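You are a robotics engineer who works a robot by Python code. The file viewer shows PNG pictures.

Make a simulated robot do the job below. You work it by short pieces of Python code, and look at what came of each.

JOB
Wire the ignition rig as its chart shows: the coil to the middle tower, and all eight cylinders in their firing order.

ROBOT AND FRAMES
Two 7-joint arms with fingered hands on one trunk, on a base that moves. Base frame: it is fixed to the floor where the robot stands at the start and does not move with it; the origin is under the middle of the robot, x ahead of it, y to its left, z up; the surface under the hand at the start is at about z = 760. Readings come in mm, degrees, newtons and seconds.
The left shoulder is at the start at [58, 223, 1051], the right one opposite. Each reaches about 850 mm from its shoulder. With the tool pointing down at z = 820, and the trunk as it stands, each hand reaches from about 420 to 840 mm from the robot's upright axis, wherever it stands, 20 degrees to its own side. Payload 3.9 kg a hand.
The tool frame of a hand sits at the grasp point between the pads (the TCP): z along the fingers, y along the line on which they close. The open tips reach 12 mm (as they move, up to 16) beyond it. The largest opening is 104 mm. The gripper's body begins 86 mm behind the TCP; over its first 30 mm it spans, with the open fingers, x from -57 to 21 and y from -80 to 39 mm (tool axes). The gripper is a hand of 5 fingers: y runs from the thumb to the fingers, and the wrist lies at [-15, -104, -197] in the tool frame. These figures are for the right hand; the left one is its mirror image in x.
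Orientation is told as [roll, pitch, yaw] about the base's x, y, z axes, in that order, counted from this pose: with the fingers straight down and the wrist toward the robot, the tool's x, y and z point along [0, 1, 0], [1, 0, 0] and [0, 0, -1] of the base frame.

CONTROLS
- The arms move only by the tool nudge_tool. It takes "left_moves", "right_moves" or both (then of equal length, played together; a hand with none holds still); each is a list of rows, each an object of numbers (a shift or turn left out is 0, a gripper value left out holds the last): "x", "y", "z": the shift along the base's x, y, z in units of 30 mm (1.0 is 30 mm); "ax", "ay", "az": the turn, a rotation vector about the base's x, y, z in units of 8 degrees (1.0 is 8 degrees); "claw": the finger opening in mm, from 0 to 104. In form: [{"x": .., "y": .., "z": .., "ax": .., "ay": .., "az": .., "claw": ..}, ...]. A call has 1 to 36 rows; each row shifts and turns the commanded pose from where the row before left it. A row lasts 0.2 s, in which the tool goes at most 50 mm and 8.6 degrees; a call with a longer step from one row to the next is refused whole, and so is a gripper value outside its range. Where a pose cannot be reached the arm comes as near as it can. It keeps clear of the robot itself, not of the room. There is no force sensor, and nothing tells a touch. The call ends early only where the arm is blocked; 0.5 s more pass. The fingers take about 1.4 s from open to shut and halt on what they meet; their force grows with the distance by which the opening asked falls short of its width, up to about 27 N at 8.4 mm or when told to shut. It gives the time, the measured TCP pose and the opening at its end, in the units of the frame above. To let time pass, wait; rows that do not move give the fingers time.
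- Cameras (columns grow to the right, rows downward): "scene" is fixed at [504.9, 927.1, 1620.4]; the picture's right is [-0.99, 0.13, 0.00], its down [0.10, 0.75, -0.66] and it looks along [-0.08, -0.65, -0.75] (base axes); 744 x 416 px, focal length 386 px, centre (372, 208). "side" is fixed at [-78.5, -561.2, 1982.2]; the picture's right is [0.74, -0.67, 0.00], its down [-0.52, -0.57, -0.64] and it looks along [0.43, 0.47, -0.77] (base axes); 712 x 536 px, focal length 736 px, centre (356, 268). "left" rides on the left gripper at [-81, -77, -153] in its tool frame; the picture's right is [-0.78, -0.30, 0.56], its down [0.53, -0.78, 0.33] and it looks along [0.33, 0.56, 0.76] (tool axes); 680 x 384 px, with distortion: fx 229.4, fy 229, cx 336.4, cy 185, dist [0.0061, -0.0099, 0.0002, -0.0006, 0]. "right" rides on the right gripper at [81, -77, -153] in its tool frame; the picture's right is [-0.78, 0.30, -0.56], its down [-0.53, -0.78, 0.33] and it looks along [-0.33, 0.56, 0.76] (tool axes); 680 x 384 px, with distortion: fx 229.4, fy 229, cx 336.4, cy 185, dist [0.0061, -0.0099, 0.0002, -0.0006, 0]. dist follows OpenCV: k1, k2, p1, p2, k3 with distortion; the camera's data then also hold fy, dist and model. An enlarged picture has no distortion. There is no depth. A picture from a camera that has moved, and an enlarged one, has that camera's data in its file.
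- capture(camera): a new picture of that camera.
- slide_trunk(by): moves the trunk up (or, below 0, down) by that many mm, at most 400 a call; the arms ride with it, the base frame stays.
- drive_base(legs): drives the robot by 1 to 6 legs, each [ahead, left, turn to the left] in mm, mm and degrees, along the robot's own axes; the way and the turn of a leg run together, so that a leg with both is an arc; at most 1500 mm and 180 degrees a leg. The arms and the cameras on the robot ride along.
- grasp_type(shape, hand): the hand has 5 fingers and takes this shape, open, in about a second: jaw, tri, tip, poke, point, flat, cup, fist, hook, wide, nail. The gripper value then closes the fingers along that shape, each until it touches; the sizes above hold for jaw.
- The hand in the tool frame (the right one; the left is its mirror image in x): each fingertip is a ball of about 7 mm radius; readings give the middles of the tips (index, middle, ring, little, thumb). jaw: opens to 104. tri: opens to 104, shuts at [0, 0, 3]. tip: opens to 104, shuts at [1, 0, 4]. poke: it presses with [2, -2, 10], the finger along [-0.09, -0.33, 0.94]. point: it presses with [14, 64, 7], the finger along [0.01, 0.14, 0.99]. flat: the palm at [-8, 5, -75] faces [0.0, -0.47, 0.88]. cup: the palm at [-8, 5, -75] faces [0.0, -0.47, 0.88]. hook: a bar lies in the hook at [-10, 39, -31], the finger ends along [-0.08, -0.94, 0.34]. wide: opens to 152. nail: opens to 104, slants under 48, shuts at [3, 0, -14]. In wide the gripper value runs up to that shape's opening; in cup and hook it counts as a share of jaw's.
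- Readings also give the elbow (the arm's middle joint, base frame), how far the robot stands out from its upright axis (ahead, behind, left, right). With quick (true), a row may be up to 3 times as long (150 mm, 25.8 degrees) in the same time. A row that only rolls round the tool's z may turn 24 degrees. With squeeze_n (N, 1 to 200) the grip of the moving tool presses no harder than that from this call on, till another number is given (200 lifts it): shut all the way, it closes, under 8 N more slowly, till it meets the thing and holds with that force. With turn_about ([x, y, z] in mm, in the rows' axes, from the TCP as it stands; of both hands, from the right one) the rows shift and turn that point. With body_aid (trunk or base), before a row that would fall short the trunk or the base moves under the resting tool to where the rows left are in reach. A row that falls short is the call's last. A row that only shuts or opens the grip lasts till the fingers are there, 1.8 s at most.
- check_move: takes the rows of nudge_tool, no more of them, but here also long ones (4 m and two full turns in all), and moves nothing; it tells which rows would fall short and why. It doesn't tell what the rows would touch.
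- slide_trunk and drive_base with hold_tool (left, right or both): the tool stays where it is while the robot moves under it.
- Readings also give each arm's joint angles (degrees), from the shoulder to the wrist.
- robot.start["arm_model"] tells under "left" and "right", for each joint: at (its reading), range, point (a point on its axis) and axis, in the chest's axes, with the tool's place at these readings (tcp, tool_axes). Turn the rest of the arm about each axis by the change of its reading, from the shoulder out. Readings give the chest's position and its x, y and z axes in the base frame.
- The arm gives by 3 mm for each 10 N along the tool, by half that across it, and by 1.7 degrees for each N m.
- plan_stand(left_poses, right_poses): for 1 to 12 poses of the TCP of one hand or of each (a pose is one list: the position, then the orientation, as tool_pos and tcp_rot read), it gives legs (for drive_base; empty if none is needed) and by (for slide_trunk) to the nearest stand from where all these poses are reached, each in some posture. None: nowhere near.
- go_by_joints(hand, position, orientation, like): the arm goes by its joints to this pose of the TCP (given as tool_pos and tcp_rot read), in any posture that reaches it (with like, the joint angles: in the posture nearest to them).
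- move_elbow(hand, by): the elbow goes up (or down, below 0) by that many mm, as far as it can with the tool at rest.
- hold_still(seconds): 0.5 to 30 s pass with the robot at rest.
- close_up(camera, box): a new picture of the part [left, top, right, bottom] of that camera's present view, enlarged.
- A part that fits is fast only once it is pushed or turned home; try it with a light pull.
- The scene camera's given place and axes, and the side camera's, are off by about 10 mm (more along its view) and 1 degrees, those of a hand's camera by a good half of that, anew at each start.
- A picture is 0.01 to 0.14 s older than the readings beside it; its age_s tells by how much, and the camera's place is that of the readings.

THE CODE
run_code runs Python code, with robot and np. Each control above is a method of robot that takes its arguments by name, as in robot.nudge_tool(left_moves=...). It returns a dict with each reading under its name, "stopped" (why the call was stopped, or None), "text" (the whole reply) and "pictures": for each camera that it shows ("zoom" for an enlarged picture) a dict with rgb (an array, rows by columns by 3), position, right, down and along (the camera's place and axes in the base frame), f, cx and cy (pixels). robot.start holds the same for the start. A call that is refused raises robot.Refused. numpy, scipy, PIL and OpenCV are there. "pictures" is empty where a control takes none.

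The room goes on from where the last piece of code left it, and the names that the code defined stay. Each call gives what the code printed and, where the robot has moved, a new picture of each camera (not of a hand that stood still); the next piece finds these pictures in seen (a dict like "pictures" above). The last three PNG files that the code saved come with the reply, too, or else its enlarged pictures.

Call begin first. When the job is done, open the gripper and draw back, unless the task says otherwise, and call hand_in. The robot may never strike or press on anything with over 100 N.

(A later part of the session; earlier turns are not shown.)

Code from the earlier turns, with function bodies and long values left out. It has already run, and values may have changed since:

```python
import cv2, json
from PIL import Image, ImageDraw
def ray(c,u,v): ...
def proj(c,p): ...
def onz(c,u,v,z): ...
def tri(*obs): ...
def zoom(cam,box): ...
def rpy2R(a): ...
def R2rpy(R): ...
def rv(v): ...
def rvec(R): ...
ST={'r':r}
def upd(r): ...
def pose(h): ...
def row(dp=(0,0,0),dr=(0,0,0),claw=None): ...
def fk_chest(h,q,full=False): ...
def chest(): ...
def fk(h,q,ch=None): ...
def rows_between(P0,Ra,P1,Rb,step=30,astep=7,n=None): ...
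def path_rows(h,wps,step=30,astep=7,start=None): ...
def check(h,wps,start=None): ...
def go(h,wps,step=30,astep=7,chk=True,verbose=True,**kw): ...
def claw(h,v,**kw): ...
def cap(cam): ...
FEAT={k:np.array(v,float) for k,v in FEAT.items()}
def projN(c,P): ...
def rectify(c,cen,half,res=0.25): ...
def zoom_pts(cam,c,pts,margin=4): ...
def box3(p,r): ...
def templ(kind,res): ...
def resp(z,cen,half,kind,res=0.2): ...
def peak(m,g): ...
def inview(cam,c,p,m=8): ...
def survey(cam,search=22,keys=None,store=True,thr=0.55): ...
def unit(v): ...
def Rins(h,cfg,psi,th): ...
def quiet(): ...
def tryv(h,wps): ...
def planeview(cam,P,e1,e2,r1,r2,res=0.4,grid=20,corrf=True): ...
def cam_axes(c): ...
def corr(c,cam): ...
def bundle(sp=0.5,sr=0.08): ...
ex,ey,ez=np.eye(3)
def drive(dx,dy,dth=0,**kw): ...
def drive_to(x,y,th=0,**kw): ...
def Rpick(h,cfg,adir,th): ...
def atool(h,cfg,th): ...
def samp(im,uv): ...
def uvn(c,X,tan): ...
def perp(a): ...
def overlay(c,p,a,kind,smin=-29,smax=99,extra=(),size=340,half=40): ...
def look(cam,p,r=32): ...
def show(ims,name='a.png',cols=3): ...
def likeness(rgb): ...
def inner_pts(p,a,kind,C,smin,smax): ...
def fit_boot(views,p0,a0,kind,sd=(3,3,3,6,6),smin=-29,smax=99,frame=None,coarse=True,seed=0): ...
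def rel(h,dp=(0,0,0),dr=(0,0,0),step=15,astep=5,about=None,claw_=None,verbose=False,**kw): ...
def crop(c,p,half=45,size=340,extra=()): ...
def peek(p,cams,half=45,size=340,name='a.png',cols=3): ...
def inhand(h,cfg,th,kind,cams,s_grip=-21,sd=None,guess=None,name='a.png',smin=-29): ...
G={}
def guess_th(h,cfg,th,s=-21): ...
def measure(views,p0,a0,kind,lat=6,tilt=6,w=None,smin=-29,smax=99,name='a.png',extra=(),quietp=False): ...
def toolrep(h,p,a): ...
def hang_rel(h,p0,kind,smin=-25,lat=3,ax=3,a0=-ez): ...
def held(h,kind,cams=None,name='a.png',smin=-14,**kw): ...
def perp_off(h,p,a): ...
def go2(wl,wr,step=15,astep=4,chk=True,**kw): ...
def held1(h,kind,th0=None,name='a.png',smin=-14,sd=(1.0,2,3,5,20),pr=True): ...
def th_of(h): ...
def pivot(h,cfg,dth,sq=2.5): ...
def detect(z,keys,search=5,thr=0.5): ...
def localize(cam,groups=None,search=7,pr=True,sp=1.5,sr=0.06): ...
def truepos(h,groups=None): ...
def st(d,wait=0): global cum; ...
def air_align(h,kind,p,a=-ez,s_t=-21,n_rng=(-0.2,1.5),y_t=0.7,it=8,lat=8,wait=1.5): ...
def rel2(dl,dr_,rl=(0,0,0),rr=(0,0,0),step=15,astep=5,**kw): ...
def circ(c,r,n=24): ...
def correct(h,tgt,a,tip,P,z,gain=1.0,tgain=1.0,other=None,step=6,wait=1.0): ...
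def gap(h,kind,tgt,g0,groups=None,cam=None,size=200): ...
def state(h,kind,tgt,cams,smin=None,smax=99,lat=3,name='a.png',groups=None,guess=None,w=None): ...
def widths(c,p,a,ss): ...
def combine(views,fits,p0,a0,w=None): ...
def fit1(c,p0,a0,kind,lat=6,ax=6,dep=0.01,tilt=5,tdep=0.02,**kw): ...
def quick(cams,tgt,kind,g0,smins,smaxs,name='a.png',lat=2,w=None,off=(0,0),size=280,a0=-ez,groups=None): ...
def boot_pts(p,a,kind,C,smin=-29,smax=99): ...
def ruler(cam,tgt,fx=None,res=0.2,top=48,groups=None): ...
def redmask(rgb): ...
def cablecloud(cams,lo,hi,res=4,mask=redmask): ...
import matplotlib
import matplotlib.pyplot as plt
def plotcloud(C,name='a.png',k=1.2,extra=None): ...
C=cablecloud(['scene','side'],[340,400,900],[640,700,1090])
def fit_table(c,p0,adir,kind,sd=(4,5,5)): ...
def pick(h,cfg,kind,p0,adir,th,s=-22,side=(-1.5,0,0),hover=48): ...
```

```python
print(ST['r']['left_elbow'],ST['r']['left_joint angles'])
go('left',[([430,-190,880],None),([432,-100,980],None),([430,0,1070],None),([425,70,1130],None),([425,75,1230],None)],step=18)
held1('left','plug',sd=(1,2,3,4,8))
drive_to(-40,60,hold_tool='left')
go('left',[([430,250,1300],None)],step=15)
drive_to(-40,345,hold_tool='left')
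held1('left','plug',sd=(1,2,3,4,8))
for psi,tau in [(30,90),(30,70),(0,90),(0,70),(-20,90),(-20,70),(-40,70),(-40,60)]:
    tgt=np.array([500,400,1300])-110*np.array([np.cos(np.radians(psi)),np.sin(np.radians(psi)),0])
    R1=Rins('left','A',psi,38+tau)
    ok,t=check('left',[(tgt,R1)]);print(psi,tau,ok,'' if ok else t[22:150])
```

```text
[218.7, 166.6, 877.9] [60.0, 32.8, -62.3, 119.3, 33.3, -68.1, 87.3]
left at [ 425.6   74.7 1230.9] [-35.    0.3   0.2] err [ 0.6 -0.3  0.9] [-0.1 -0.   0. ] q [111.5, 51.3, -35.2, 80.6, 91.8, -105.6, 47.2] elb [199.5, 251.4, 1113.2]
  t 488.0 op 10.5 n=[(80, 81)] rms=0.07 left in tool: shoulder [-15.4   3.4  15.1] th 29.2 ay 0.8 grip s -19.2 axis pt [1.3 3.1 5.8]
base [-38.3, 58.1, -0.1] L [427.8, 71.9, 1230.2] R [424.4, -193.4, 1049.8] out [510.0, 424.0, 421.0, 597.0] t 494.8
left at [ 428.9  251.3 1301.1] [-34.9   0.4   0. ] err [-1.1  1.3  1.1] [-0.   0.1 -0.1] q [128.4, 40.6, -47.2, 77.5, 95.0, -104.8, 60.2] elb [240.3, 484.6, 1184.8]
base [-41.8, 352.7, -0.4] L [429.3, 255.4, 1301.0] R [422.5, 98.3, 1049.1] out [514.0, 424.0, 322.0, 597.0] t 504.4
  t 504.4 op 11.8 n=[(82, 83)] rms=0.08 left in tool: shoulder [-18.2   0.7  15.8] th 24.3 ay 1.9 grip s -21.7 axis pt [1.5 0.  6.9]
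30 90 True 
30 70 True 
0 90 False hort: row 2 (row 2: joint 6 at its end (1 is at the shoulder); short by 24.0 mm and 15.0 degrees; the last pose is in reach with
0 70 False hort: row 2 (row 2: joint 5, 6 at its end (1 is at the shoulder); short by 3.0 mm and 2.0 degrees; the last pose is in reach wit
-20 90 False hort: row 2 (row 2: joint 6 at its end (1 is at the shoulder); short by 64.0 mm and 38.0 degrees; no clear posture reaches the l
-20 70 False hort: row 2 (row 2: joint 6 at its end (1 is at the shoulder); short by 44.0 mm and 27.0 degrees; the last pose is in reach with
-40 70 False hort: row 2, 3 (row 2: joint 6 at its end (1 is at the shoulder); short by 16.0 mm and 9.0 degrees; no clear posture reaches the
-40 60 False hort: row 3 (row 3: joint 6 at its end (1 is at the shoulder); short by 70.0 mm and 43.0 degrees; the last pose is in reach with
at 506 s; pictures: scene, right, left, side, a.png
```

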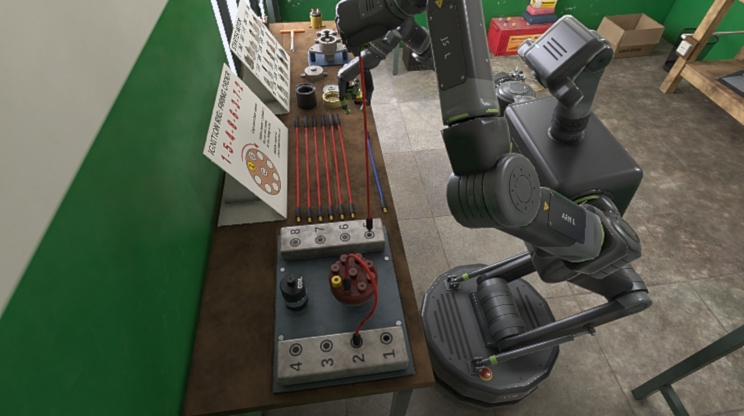

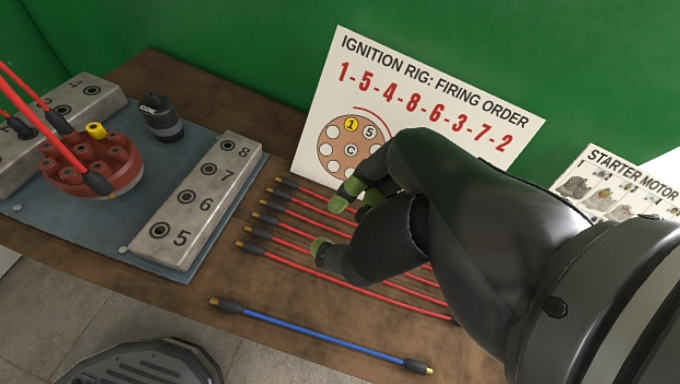

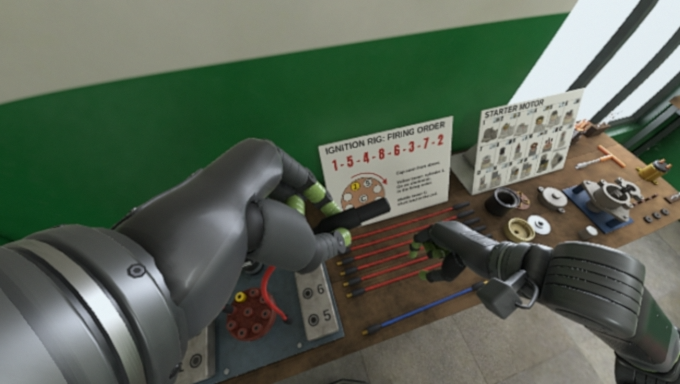

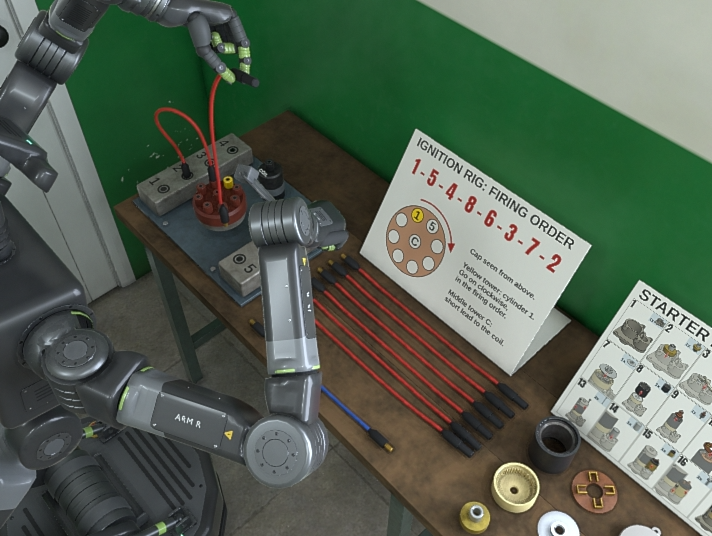

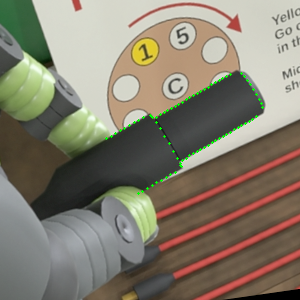

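```python
def dirv(b): return np.array([np.cos(np.radians(b)),np.sin(np.radians(b)),0])
def Rtilt(h,cfg,psi,th,tau,beta): return rv(np.cross(ez,dirv(beta))*tau)@Rins(h,cfg,psi,th)
th=26
for fin in [(0,35,-80),(10,35,-75),(20,35,-70),(10,25,-75)]:
    wp=[([400,330,1290],Rtilt('left','A',35,th,70,35)),([400,440,1270],Rtilt('left','A',15,th,55,-10)),([450,520,1245],Rtilt('left','A',fin[0],th,fin[1],fin[2]))]
    ok,t=check('left',wp);print(fin,ok,'' if ok else t[22:300])
```

```text
(0, 35, -80) True 
(10, 35, -75) True 
(20, 35, -70) True 
(10, 25, -75) True
at 507 s; pictures: scene, side
```

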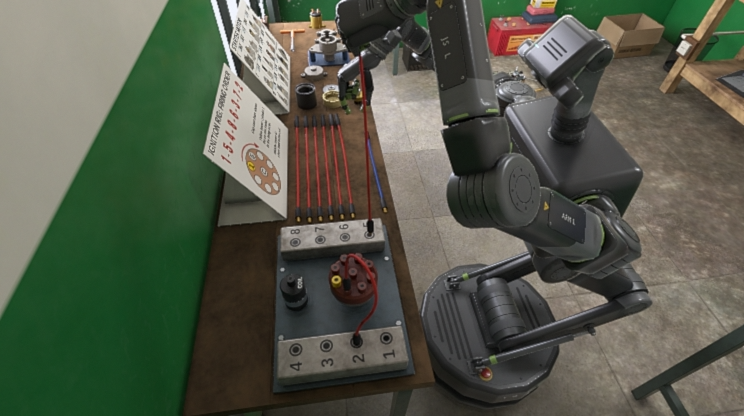

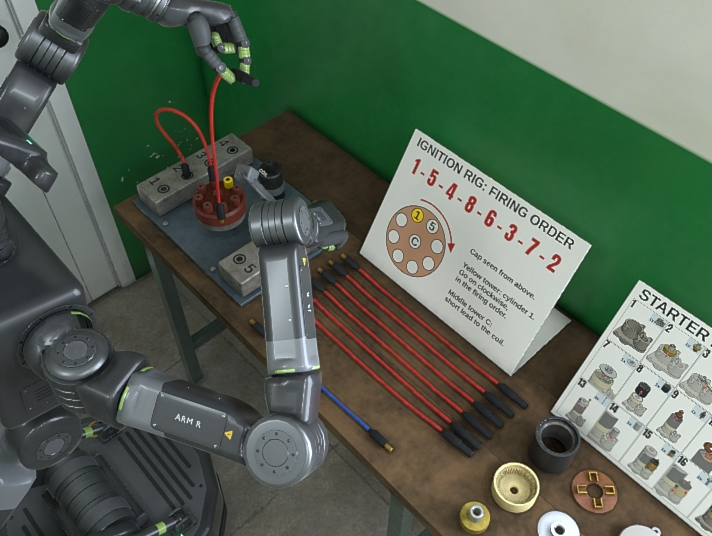

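```python
wp=[([400,330,1290],Rtilt('left','A',35,th,70,35)),([400,440,1270],Rtilt('left','A',20,th,55,-10)),([460,510,1245],Rtilt('left','A',15,th,35,-88))]
go('left',wp,step=12,astep=5)
held1('left','plug',sd=(1,2,3,3,10))
upd(robot.hold_still(seconds=8))
held1('left','plug',sd=(1,2,3,3,10))
```

```text
left at [ 459.3  510.2 1244.9] [ 72.7  34.  -72.6] err [-0.7  0.2 -0.1] [-0.   0.2 -0.2] q [146.4, 39.9, -83.6, 106.6, 84.5, -85.5, -48.8] elb [200.1, 765.9, 1243.3]
  t 515.1 op 12.7 n=[(82, 83)] rms=0.13 left in tool: shoulder [-21.3  -0.2  -0.4] th -17.0 ay -1.3 grip s -21.5 axis pt [-0.7  0.3  5.9]
  t 523.8 op 11.9 n=[(30, 83)] rms=0.26 left in tool: shoulder [-21.4  -5.    1.4] th -16.9 ay -2.2 grip s -21.3 axis pt [-1.1 -4.2  7.6]
at 524 s; pictures: scene, left, side, a.png
```

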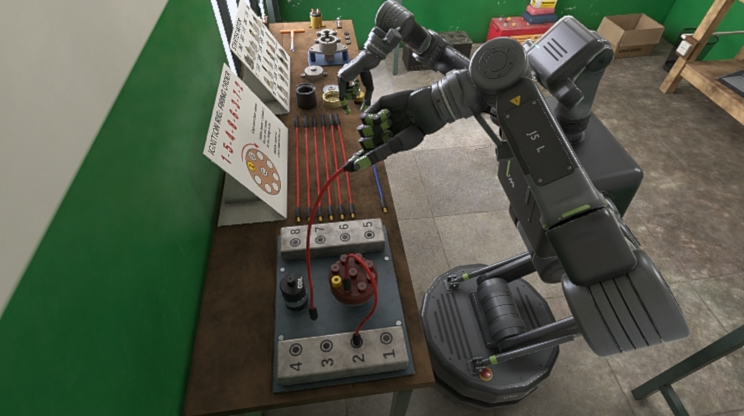

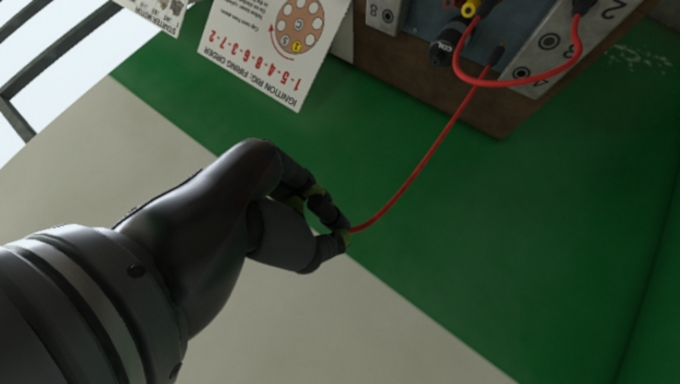

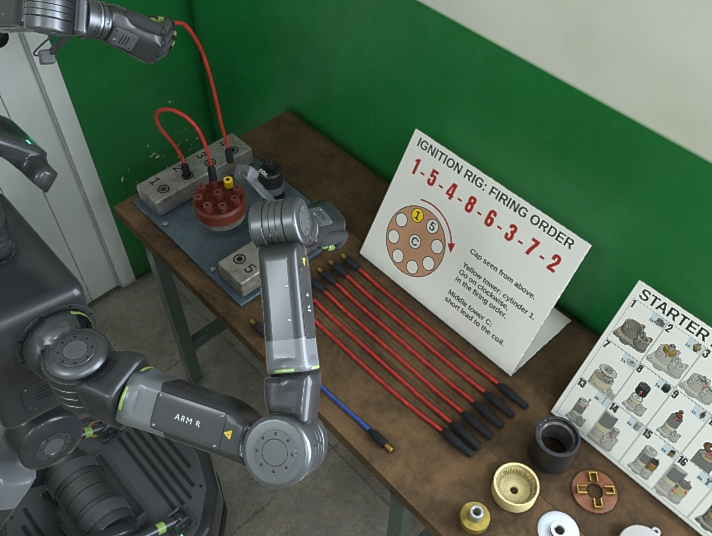

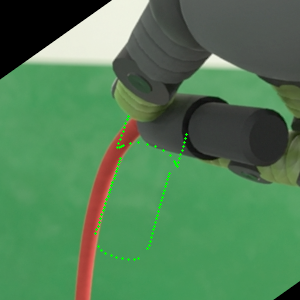

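```python
print(ST['r']['left_opening'],ST['r']['left_fingertips'])
P,R=pose('left');peek(P,['left','scene','side'],55,330)
s_=corr(cap('scene'),'scene');d_=corr(cap('side'),'side')
pb,e=tri((s_,313.5,315),(d_,230.5,158));print(pb,e)
```

```text
11.9 [[-0.6, 12.7, 3.9], [7.9, -1.3, -59.2], [25.4, -4.2, -65.0], [36.6, -5.5, -71.7], [-0.9, -13.6, 2.3]]
[565.3 545.9 852. ] [0.5, 0.5]
at 529 s; pictures: a.png
```

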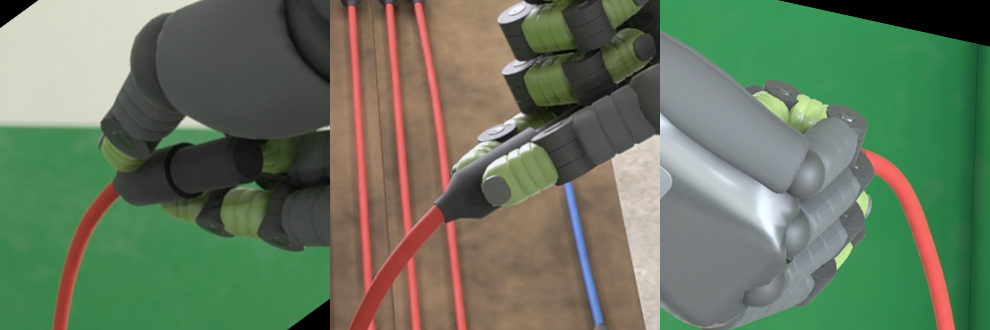

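```python
go('left',[([460,510,1320],None),([470,440,1325],None),([440,395,1325],Rins('left','A',-10,30))],step=8,astep=3)
Rr=Rins('right','A',65,36)
go('right',[([440,230,1010],Rins('right','A',40,50)),([470,300,960],Rr)],step=25);claw('right',30)
upd(robot.hold_still(seconds=10))
peek([505,385,960],['right','scene','side'],90,300)
```

```text
left at [ 439.7  394.2 1325.7] [ 59.7   0.1 -99.5] err [-0.3 -0.8  0.7] [0.1 0.3 0.5] q [137.8, 33.1, -64.5, 88.1, 103.5, -70.3, -48.2] elb [235.9, 734.8, 1229.8]
right at [469.5 301.9 960. ] [-54.2  -0.4 155.4] err [-0.5  1.9  0. ] [0.3 0.3 0.4] q [75.3, 31.8, -42.7, 86.9, 120.1, -87.8, -120.5] elb [285.5, -32.8, 945.7]
at 557 s; pictures: scene, right, left, side, a.png
```

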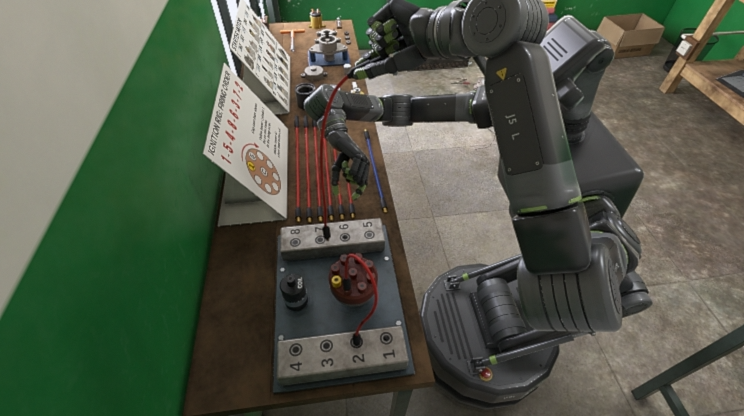

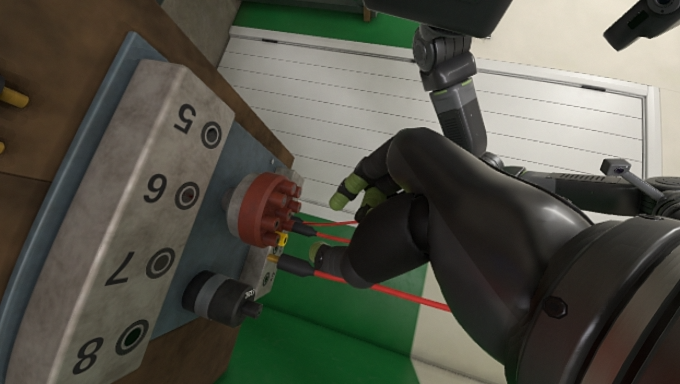

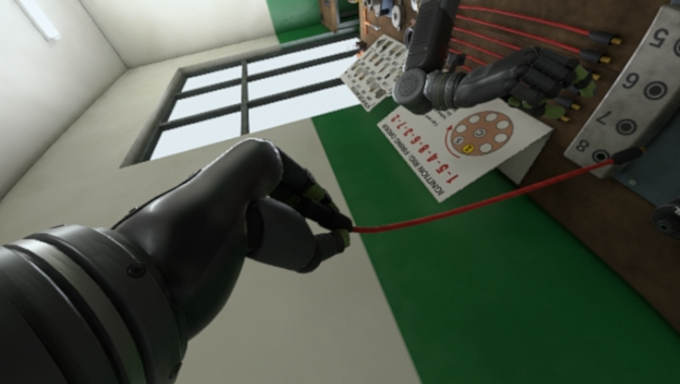

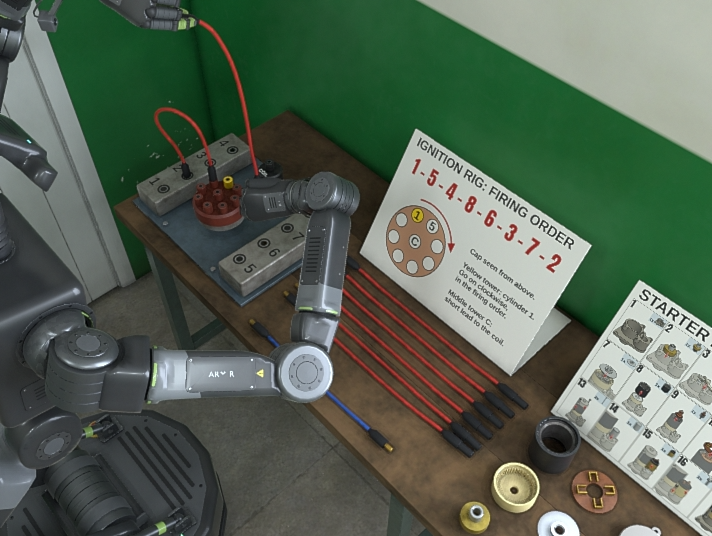

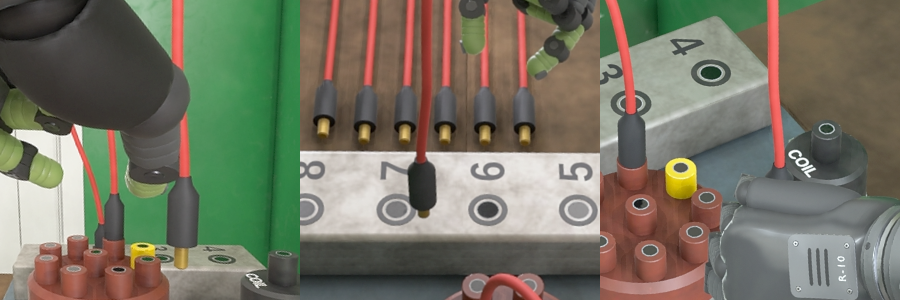

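```python
def air_grab(h,kind,pg,Rg,cams,s_t=-22):
    vs=[look(c,pg,45) for c in cams];p,a,fits=measure(vs,pg,-ez,kind,lat=7,name='b.png')
    if np.degrees(np.arccos(-a[2]))>6: raise RuntimeError('not plumb')
    hd=unit([Rg[0,2],Rg[1,2],0]);T=p-s_t*ez-4.2*Rg[:,2];P,R=pose(h)
    rel(h,T-30*hd-P,rvec(Rg@R.T),step=15);rel(h,30*hd,step=8);upd(robot.hold_still(seconds=2))
    ok,p,a=air_align(h,kind,p,s_t=s_t,it=10,lat=4)
    if not ok: raise RuntimeError('not aligned')
    for op in [20,16.5,0]: print(op,claw(h,op),end='; ')
    print();show([held1(h,kind,sd=(1,2,3,4,8),name=None)[2]])
r_=corr(cap('right'),'right');s_=corr(cap('scene'),'scene')
pg,e=tri((r_,278,260),(s_,327,238));print(pg,e)
air_grab('right','pin',pg,Rr,['right','scene','left'])
```

```text
[522.8 381.2 899.6] [0.0, 0.0]
boot [522.4 380.8 903. ] axis% [  -2.1   -0.2 -100. ] miss [(0.4, 0.2), (0.5, -1.2), (-0.2, -0.6)] ang [-0.1, -0.2, 0.1] ['n=[(78, 78)] rms=0.10', 'n=[(66, 66)] rms=0.17', 'n=[(62, 64)] rms=0.13']
  air [ -2.5  -0.3 -20.9] n=[(65, 66)] rms=0.14
  air [ -1.5   1.9 -22.3] n=[(66, 66)] rms=0.15
  air [  2.1   3.9 -24. ] n=[(65, 66)] rms=0.13
  air [  1.3  -1.  -20.8] n=[(65, 66)] rms=0.12
  air [  1.2  -1.  -20.8] n=[(64, 66)] rms=0.12
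20 18.8; 16.5 14.9; 0 10.7; 
  t 571.3 op 10.7 n=[(57, 58)] rms=0.14 right in tool: shoulder [17.7 -0.6 14.7] th 37.6 ay -1.5 grip s -20.8 axis pt [ 1.1 -0.1  2. ]
at 572 s; pictures: scene, right, side, b.png, a.png
```

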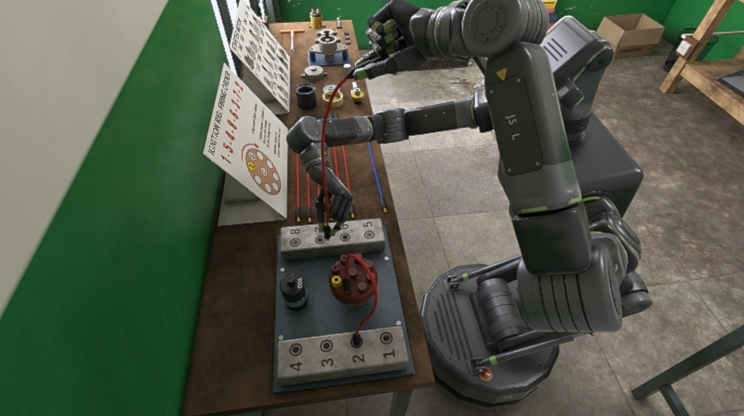

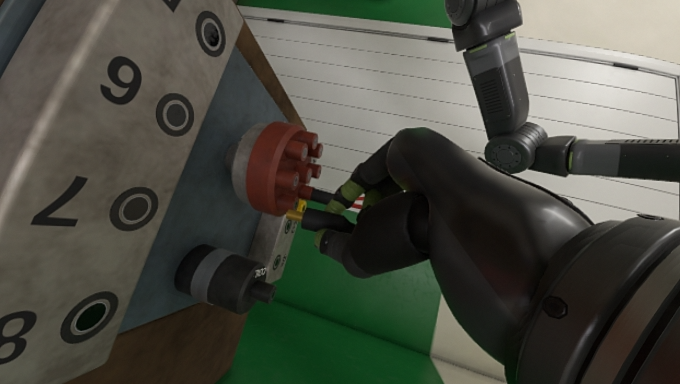

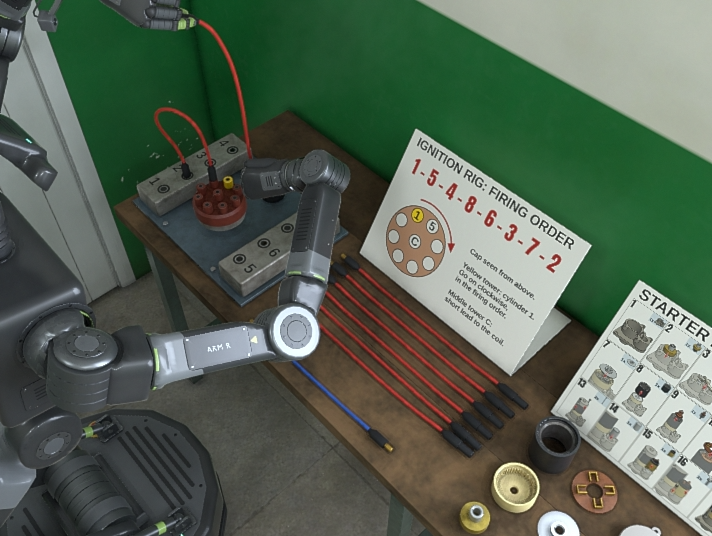

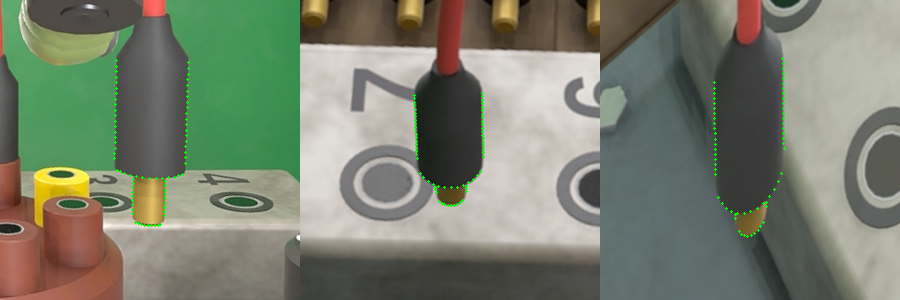

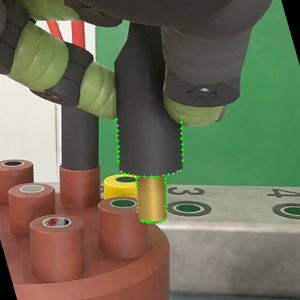

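```python
p,a,tip,P=state('right','pin','t1',['right','scene'],name=None)
d=FEAT['t1']+[0,0,14]-tip;rel2(d+[0,0,-8],d,step=10);upd(robot.hold_still(seconds=1))
p,a,tip,P=state('right','pin','t1',['right','scene','side'])
```

```text
boot [520.6 378.3 903.1] axis% [   2.9    0.1 -100. ] miss [(0.0, 0.0), (0.0, -0.0)] ang [-0.1, -0.5] ['n=[(55, 58)] rms=0.17', 'n=[(35, 38)] rms=0.23']
  tip-hole [11.04, -98.7, 18.29] shoulder-hole [10.6, -98.7, 33.3] tilt [1.6, 0.0] | th 36.9 ay -1.3 s -20.8 axpt [ 1.1 -0.4  2. ] op 10.7 holes [13, 99]
boot [508.9 486.3 895.5] axis% [  3.6 -29.5 -95.5] miss [(0.4, -0.7), (0.4, -2.3), (-0.8, 3.8)] ang [0.0, 0.9, -0.0] ['n=[(46, 57)] rms=0.25', 'n=[(8, 32)] rms=0.14', 'n=[(11, 48)] rms=0.21']
  tip-hole [-0.54, 4.91, 11.38] shoulder-hole [-1.1, 9.3, 25.7] tilt [2.1, -16.9] | th 21.5 ay -8.9 s -21.7 axpt [-3.5  6.  15. ] op 8.8 holes [11, 99, 99]
at 578 s; pictures: scene, right, left, side, a.png
```

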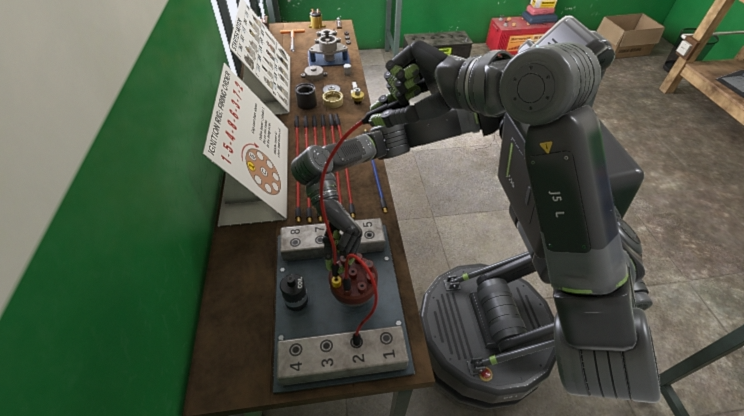

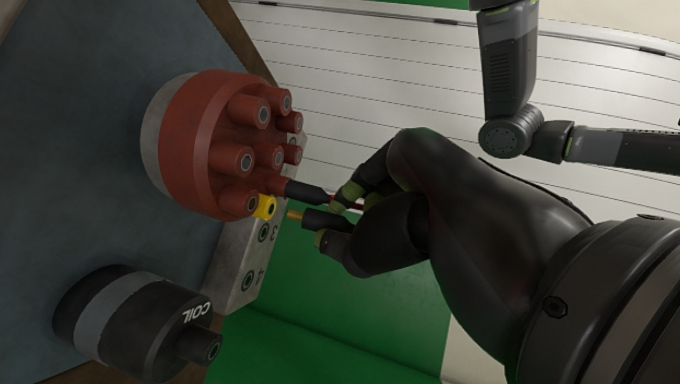

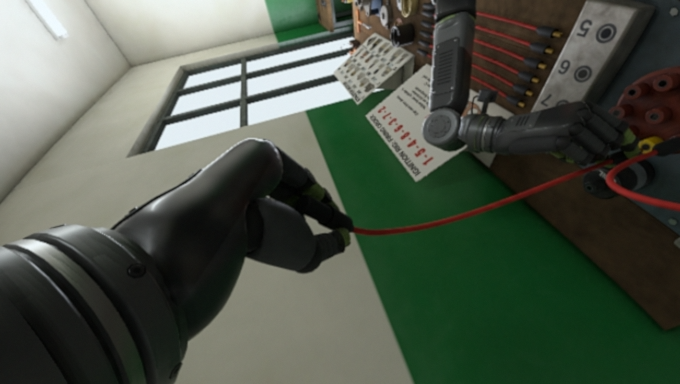

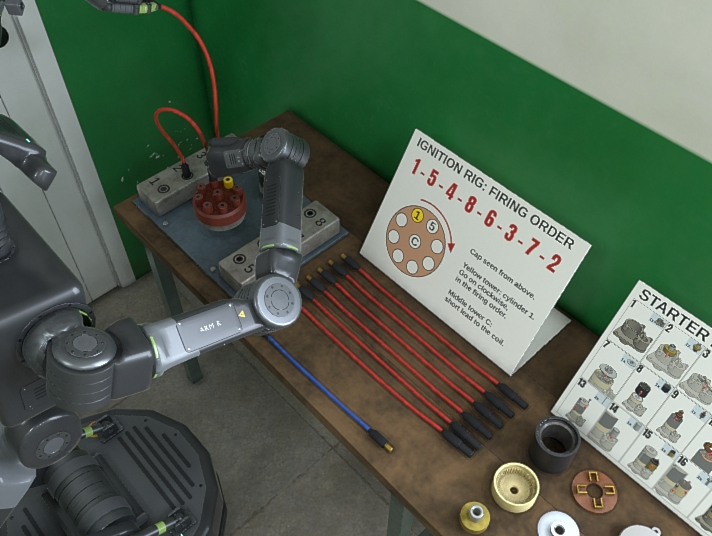

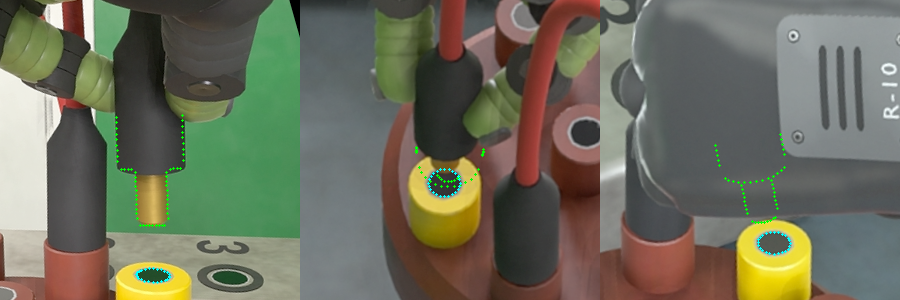

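```python
at=atool('right','A',37);G['right']=(np.array([17.7,-0.6,13]),at)
p,a,tip,P=state('right','pin','t1',['right','scene'],smin=[-14,-29],lat=4)
print(ST['r']['right_fingertips'])
```

```text
boot [509.4 479.  899.1] axis% [   2.4    0.8 -100. ] miss [(0.0, 0.0), (0.0, -0.0)] ang [-0.0, -0.1] ['n=[(56, 58)] rms=0.11', 'n=[(55, 62)] rms=0.18']
  tip-hole [-0.25, 2.14, 14.32] shoulder-hole [-0.6, 2.0, 29.3] tilt [1.4, 0.5] | th 37.3 ay -0.8 s -21.1 axpt [ 0.5 -0.6  2.8] op 8.8 holes [11, 99]
[[0.8, 12.9, 3.2], [-8.0, -1.4, -57.3], [-24.0, -4.2, -66.1], [-37.3, -5.7, -70.2], [0.5, -12.0, 2.7]]
at 578 s; pictures: a.png
```

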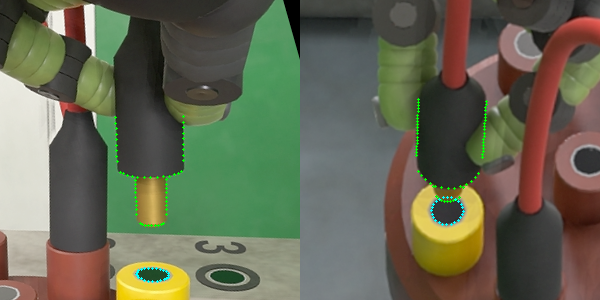

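```python
def lineup(h,kind,tgt,cams,smin,st,other=None,z=3,tol=0.8,it=6):
    p,a,tip,P=st
    for i in range(it):
        e=tip-FEAT[tgt];tl=np.degrees(np.hypot(a[0],a[1]))
        if np.hypot(*e[:2])<tol and tl<2.0 and e[2]<z+2.5: return p,a,tip,P
        if np.hypot(*e[:2])>12 or tl>15: raise RuntimeError('implausible')
        correct(h,tgt,a,tip,P,z,gain=1 if np.hypot(*e[:2])>2.5 else 0.75,tgain=1 if tl>1.5 else 0,other=other if i==0 else None,step=5)
        p,a,tip,P=state(h,kind,tgt,cams,smin=smin,lat=2.5)
    raise RuntimeError('not lined up')
def push_pin(h,tgt,g0,maxover=12,groups=None):
    ims=[];cmd=g0
    rel(h,[0,0,-(g0-10.5)],step=2);cmd=10.5
    g,im=gap(h,'pin',tgt,11.5,groups);ims.append(im)
    if g>13.5: show(ims);raise RuntimeError('did not enter')
    while cmd>-maxover:
        dz=5 if cmd>0 else 2.5
        rel(h,[0,0,-dz],step=1.7);cmd-=dz;g,im=gap(h,'pin',tgt,max(g-2.5,0.3),groups);ims.append(im)
        if g<0.6: break
    show(ims,cols=7);print('cmd',cmd,'gap',g);return cmd,g
st=lineup('right','pin','t1',['right','scene'],[-14,-29],(p,a,tip,P),other=[0,0,-25])
cmd,g=push_pin('right','t1',(st[0]-FEAT['t1'])[2])
```

```text
boot [507.1 477.9 885. ] axis% [-11.7   1.7 -99.3] miss [(-0.0, 0.0), (-0.0, -0.0)] ang [-0.0, -0.0] ['n=[(52, 58)] rms=0.13', 'n=[(51, 62)] rms=0.13']
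  tip-hole [-4.66, 1.17, 0.32] shoulder-hole [-2.9, 0.9, 15.2] tilt [-6.7, 1.0] | th 34.3 ay 6.7 s -22.6 axpt [0.7 0.1 2.5] op 8.7 holes [10, 99]
boot [513.7 477.5 890.2] axis% [ 19.6  -3.3 -98. ] miss [(0.0, 0.0), (0.0, -0.5)] ang [-0.0, -0.1] ['n=[(56, 58)] rms=0.11', 'n=[(50, 62)] rms=0.24']
  tip-hole [6.67, 0.01, 5.71] shoulder-hole [3.7, 0.5, 20.4] tilt [11.3, -1.9] | th 37.4 ay -4.6 s -19.3 axpt [1.1 0.6 2.1] op 8.8 holes [10, 99]
boot [508.1 475.  887.1] axis% [-11.6   2.4 -99.3] miss [(-0.0, 0.0), (-0.0, -0.1)] ang [-0.0, -0.1] ['n=[(58, 58)] rms=0.10', 'n=[(54, 62)] rms=0.12']
  tip-hole [-3.59, -1.62, 2.4] shoulder-hole [-1.9, -2.0, 17.3] tilt [-6.6, 1.4] | th 35.6 ay 2.3 s -19.9 axpt [ 1.  -1.   2.2] op 8.9 holes [10, 99]
boot [510.3 477.1 887.8] axis% [   2.     0.1 -100. ] miss [(0.1, 0.0), (0.2, 0.0)] ang [0.0, 0.3] ['n=[(56, 58)] rms=0.12', 'n=[(51, 62)] rms=0.12']
  tip-hole [0.62, 0.11, 3.0] shoulder-hole [0.3, 0.1, 18.0] tilt [1.1, 0.1] | th 36.2 ay 1.1 s -21.4 axpt [ 0.9 -0.5  2.3] op 8.9 holes [10, 99]
  gap 12.20 lat [-0.3, 0.0] tilt [1.0, -0.0] tcp z 905.1 s -21.0 op 8.9 n=[(37, 37)] rms=0.06 holes 10
  gap 9.73 lat [-0.5, 0.0] tilt [1.8, -0.0] tcp z 901.8 s -20.2 op 8.9 n=[(34, 35)] rms=0.07 holes 9
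  gap 6.83 lat [-0.5, -0.0] tilt [1.7, -0.1] tcp z 898.3 s -19.6 op 8.9 n=[(31, 31)] rms=0.06 holes 9
  gap 6.64 lat [-0.6, -0.0] tilt [2.6, -0.1] tcp z 897.2 s -18.7 op 9.0 n=[(30, 31)] rms=0.07 holes 9
  gap 6.47 lat [-0.7, -0.0] tilt [3.8, -0.1] tcp z 895.9 s -17.5 op 8.7 n=[(31, 31)] rms=0.09 holes 9
  gap 6.33 lat [-0.9, -0.0] tilt [4.1, -0.1] tcp z 894.7 s -16.6 op 8.7 n=[(29, 31)] rms=0.07 holes 9
  gap 6.16 lat [-0.9, -0.0] tilt [4.5, -0.1] tcp z 894.4 s -16.4 op 8.7 n=[(29, 31)] rms=0.06 holes 9
cmd -12.0 gap 6.161667280333177
at 593 s; pictures: scene, right, left, side, a.png
```

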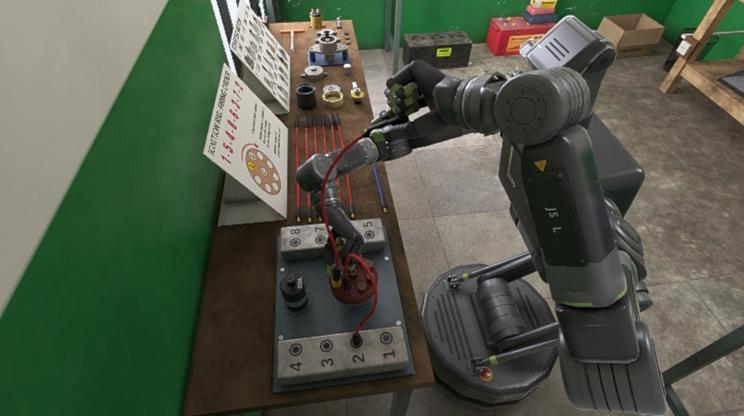

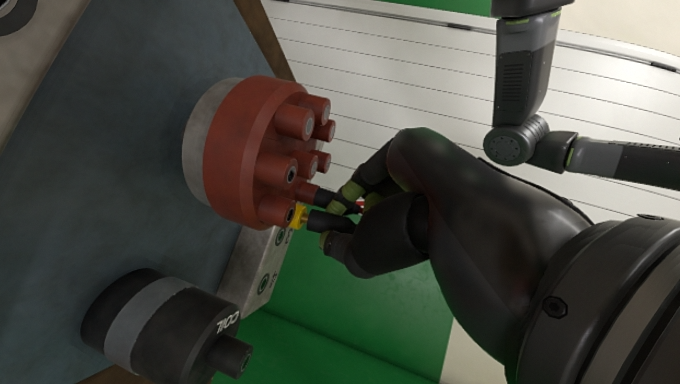

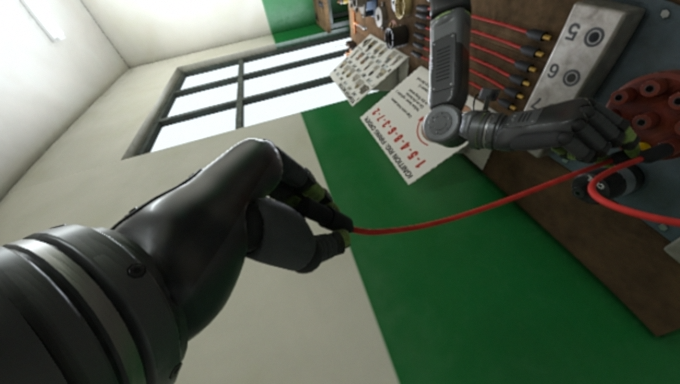

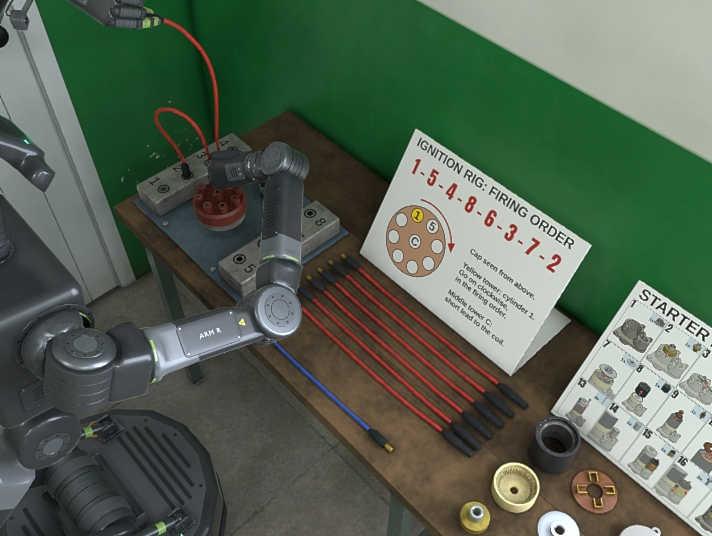

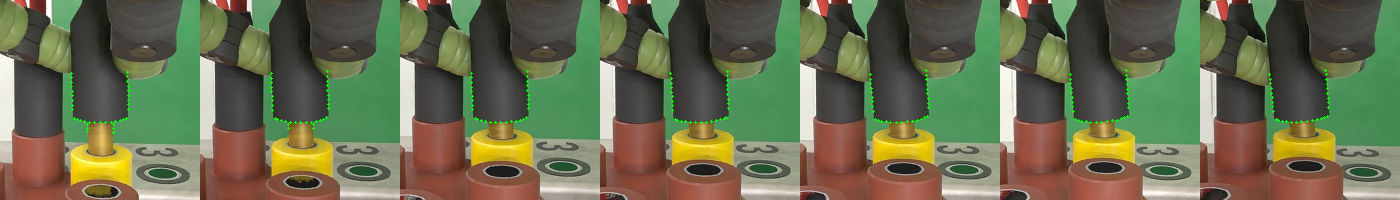

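```python
def pinch_err(h,tgt,z,groups=None):
    fx,x,n=localize(h,groups,pr=False);P,R=pose(h);return P+x[:3]+3.5*R[:,2]-FEAT[tgt]-[0,0,z],n
def place_pinch(h,tgt,z,tol=1.0,it=5,groups=None,dr=None):
    for i in range(it):
        e,n=pinch_err(h,tgt,z,groups);print('  pinch err',e,n)
        if np.abs(e).max()<tol*(1 if i<2 else 1.4) and (dr is None or i>0): return
        P,R=pose(h)
        if i==0 and dr is not None: rel(h,-e,dr,step=6,astep=4,about=R[:,2]*3.5)
        else: rel(h,-e*(1 if np.linalg.norm(e)>3 else 0.7),step=6)
        upd(robot.hold_still(seconds=0.7))
def gap2(h,kind,tgt,g0,cam=None,groups=None,size=170):
    cam=cam or h
    fx,x,n=localize(cam,groups,pr=False) if cam in('left','right') else (lambda z:z,np.zeros(6),0)
    p0=FEAT[tgt]+[0,0,g0];c=fx(look(cam,p0+[0,0,8],36));sm=max(0,g0-5)
    p,a,info=fit1(c,p0,-ez,kind,lat=0.7,ax=3,tilt=2,smin=-24,smax=sm)
    g=p-FEAT[tgt];print(f"  gap {g[2]:.2f} lat {g[:2].round(1).tolist()} tilt {np.degrees(a[:2]).round(1).tolist()} tcp {ST['r'][h+'_tool_pos']} op {ST['r'][h+'_opening']} {info.split(' x')[0]} holes {n}")
    return g[2],ruler(cam,tgt,fx,res=0.25,top=56)
def neck_push(h,kind,tgt,g,op=22,cam=None,groups=None,dr=None,maxover=13):
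    claw(h,op);g,im=gap2(h,kind,tgt,g,cam,groups);ims=[im]
    place_pinch(h,tgt,g+37,groups=groups,dr=dr)
    print('  shut',claw(h,0));cmd=g;g,im=gap2(h,kind,tgt,g,cam,groups);ims.append(im)
    while cmd>-maxover and g>0.9:
        rel(h,[0,0,-3.5],step=1.8);cmd-=3.5;g,im=gap2(h,kind,tgt,max(g-2,0.3),cam,groups);ims.append(im)
    if g<=0.9: rel(h,[0,0,-1.5]);cmd-=1.5
    rel(h,[0,0,max(0,g-cmd-1)],step=3);claw(h,op);g,im=gap2(h,kind,tgt,max(g,0),cam,groups);ims.append(im)
    show(ims,cols=9);return g
rel('right',[0,0,12],step=3)
g=neck_push('right','pin','t1',6.5,op=21)
```

```text
gap 6.23 lat [-0.0, 0.0] tilt [0.6, -0.0] tcp [509.3, 475.5, 892.5] op 24.9 n=[(44, 45)] rms=0.06 holes 9
  pinch err [  1.5   1.9 -21.9] 9
  pinch err [0.3 1.1 0.7] 10
  pinch err [-0.8 -1.3 -1. ] 10
  shut 4.6
  gap 6.14 lat [0.1, -0.0] tilt [-0.2, 0.0] tcp [506.1, 472.6, 915.5] op 4.6 n=[(45, 45)] rms=0.06 holes 10
  gap 6.62 lat [0.3, -0.0] tilt [-1.6, 0.0] tcp [504.6, 472.9, 917.2] op 0.1 n=[(45, 45)] rms=0.12 holes 10
  gap 6.57 lat [0.3, -0.0] tilt [-1.8, 0.0] tcp [504.9, 469.8, 916.9] op 0.1 n=[(45, 45)] rms=0.13 holes 10
  gap 6.59 lat [0.0, -0.0] tilt [-0.9, 0.0] tcp [504.4, 471.6, 914.8] op 0.1 n=[(45, 45)] rms=0.14 holes 10
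  gap 6.53 lat [-0.1, 0.0] tilt [-0.2, 0.0] tcp [504.0, 471.7, 914.5] op 0.1 n=[(45, 45)] rms=0.15 holes 10
  gap 6.49 lat [-0.1, 0.0] tilt [0.5, -0.0] tcp [503.3, 472.0, 915.3] op 0.1 n=[(45, 45)] rms=0.13 holes 10
  gap 6.35 lat [-0.2, 0.0] tilt [0.5, -0.0] tcp [503.1, 471.8, 914.8] op 0.1 n=[(45, 45)] rms=0.16 holes 10
  gap 5.98 lat [0.2, -0.0] tilt [-0.9, 0.0] tcp [507.7, 474.8, 913.9] op 24.1 n=[(45, 45)] rms=0.08 holes 10
at 608 s; pictures: scene, right, side, a.png
```

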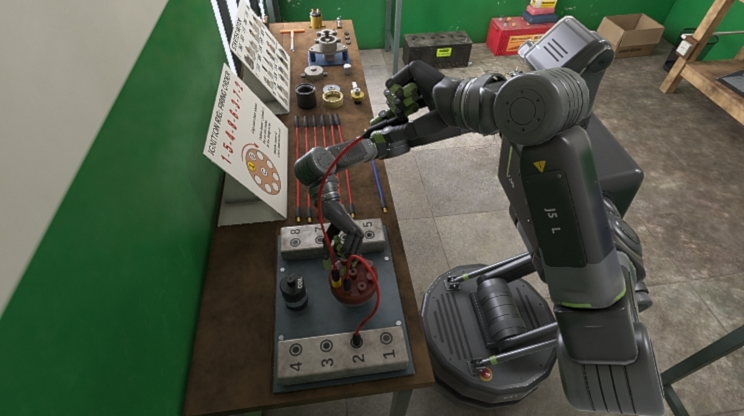

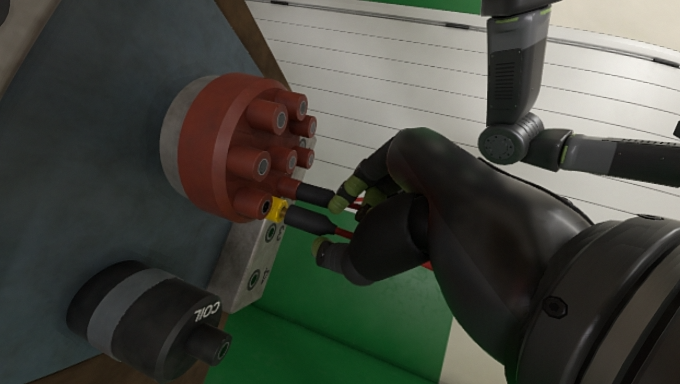

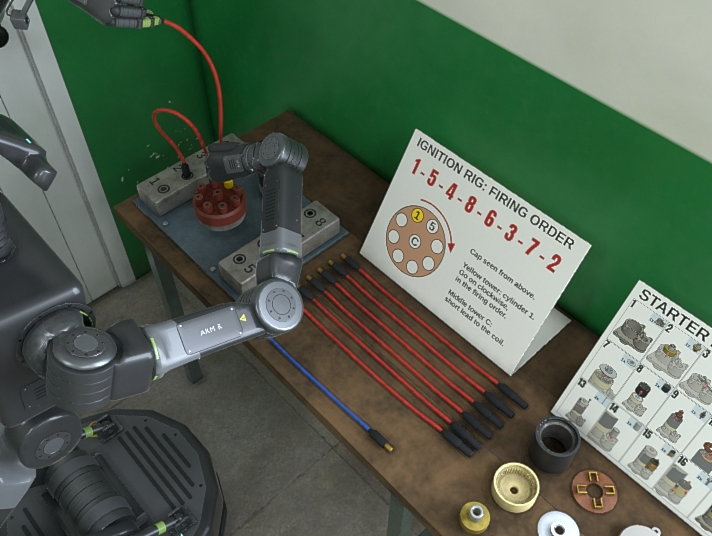

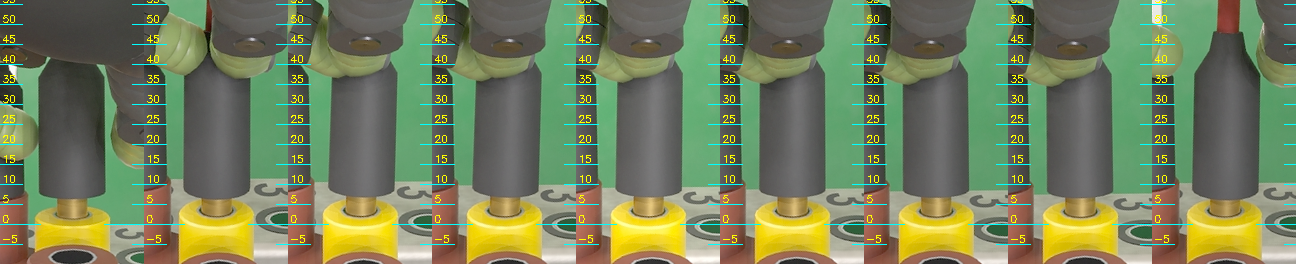

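```python
def gapt(h,kind,tgt,g0,cam=None,groups=None,smin=-12):
    cam=cam or h
    fx,x,n=localize(cam,groups,pr=False) if cam in('left','right') else (lambda z:z,np.zeros(6),0)
    p0=FEAT[tgt]+[0,0,g0];c=fx(look(cam,p0+[0,0,8],36));sm=max(0,g0-5)
    p,a,info=fit1(c,p0,-ez,kind,lat=0.7,ax=3,tilt=3,smin=smin,smax=sm)
    g=p-FEAT[tgt];return g[2],a,g,ruler(cam,tgt,fx,res=0.3,top=50),info.split(' x')[0]+f' holes {n}'
def wiggle_push(h,kind,tgt,g,cam=None,groups=None,maxlag=11,it=10,rad=1.4,smin=-12,lag0=0):
    z0=pose(h)[0][2];cmd=-lag0;ims=[];corrsum=np.zeros(3);a=-ez;g_prev=g;stall=0
    for i in range(it):
        lag=(pose(h)[0][2]-z0)-cmd;dz=float(np.clip(maxlag-lag,0,5))
        dl=np.array([a[0],a[1],0])*35;dl=dl*min(1,1.5/(np.linalg.norm(dl)+1e-9));corrsum+=dl
        if np.linalg.norm(corrsum)>5: dl*=0
        if stall:
            ph=i*0.8;pts=[np.zeros(3)]+[rad*np.array([np.cos(ph+k*np.pi/3),np.sin(ph+k*np.pi/3),0]) for k in range(6)]+[np.zeros(3)]
            rows=[row(pts[k+1]-pts[k]+(dl-dz*ez)/7) for k in range(7)]
        else: rows=[row((dl-dz*ez)/3)]*3
        r=upd(robot.nudge_tool(**{h+'_moves':rows}));cmd-=dz
        g,a,e,im,info=gapt(h,kind,tgt,max(g-1.5,0.3),cam,groups,smin);ims.append(im);lag=(pose(h)[0][2]-z0)-cmd
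        print(f"  gap {g:.2f} lat {e[:2].round(1).tolist()} tilt {np.degrees(a[:2]).round(1).tolist()} lag {lag:.1f} slip {(z0-pose(h)[0][2]):.1f} wig {stall} {info}")
        if g<0.7 or r.get('stopped'): break
        stall=int(g_prev-g<1.5 and lag>4);g_prev=g
    show(ims,cols=10);return g,lag
place_pinch('right','t1',6+20,tol=0.9)
print(claw('right',16.5),claw('right',0))
g,lag=wiggle_push('right','pin','t1',6.0)
```

```text
pinch err [-1.4  0.9 15.5] 10
  pinch err [-1.5 -0.8  1. ] 9
  pinch err [ 0.8 -1.1  0.1] 9
17.8 13.7
  gap 5.97 lat [0.4, -0.0] tilt [-1.5, 0.0] lag 3.0 slip 2.0 wig 0 n=[(28, 29)] rms=0.09 holes 9
  gap 5.61 lat [-0.0, 0.0] tilt [0.4, -0.0] lag 6.4 slip 3.6 wig 0 n=[(27, 29)] rms=0.08 holes 9
  gap 4.07 lat [-0.3, 0.0] tilt [1.4, -0.0] lag 9.2 slip 5.4 wig 1 n=[(27, 29)] rms=0.10 holes 9
  gap 0.36 lat [-0.3, 0.0] tilt [0.6, -0.0] lag 8.1 slip 8.3 wig 0 n=[(27, 29)] rms=0.11 holes 9
at 617 s; pictures: scene, right, side, a.png
```

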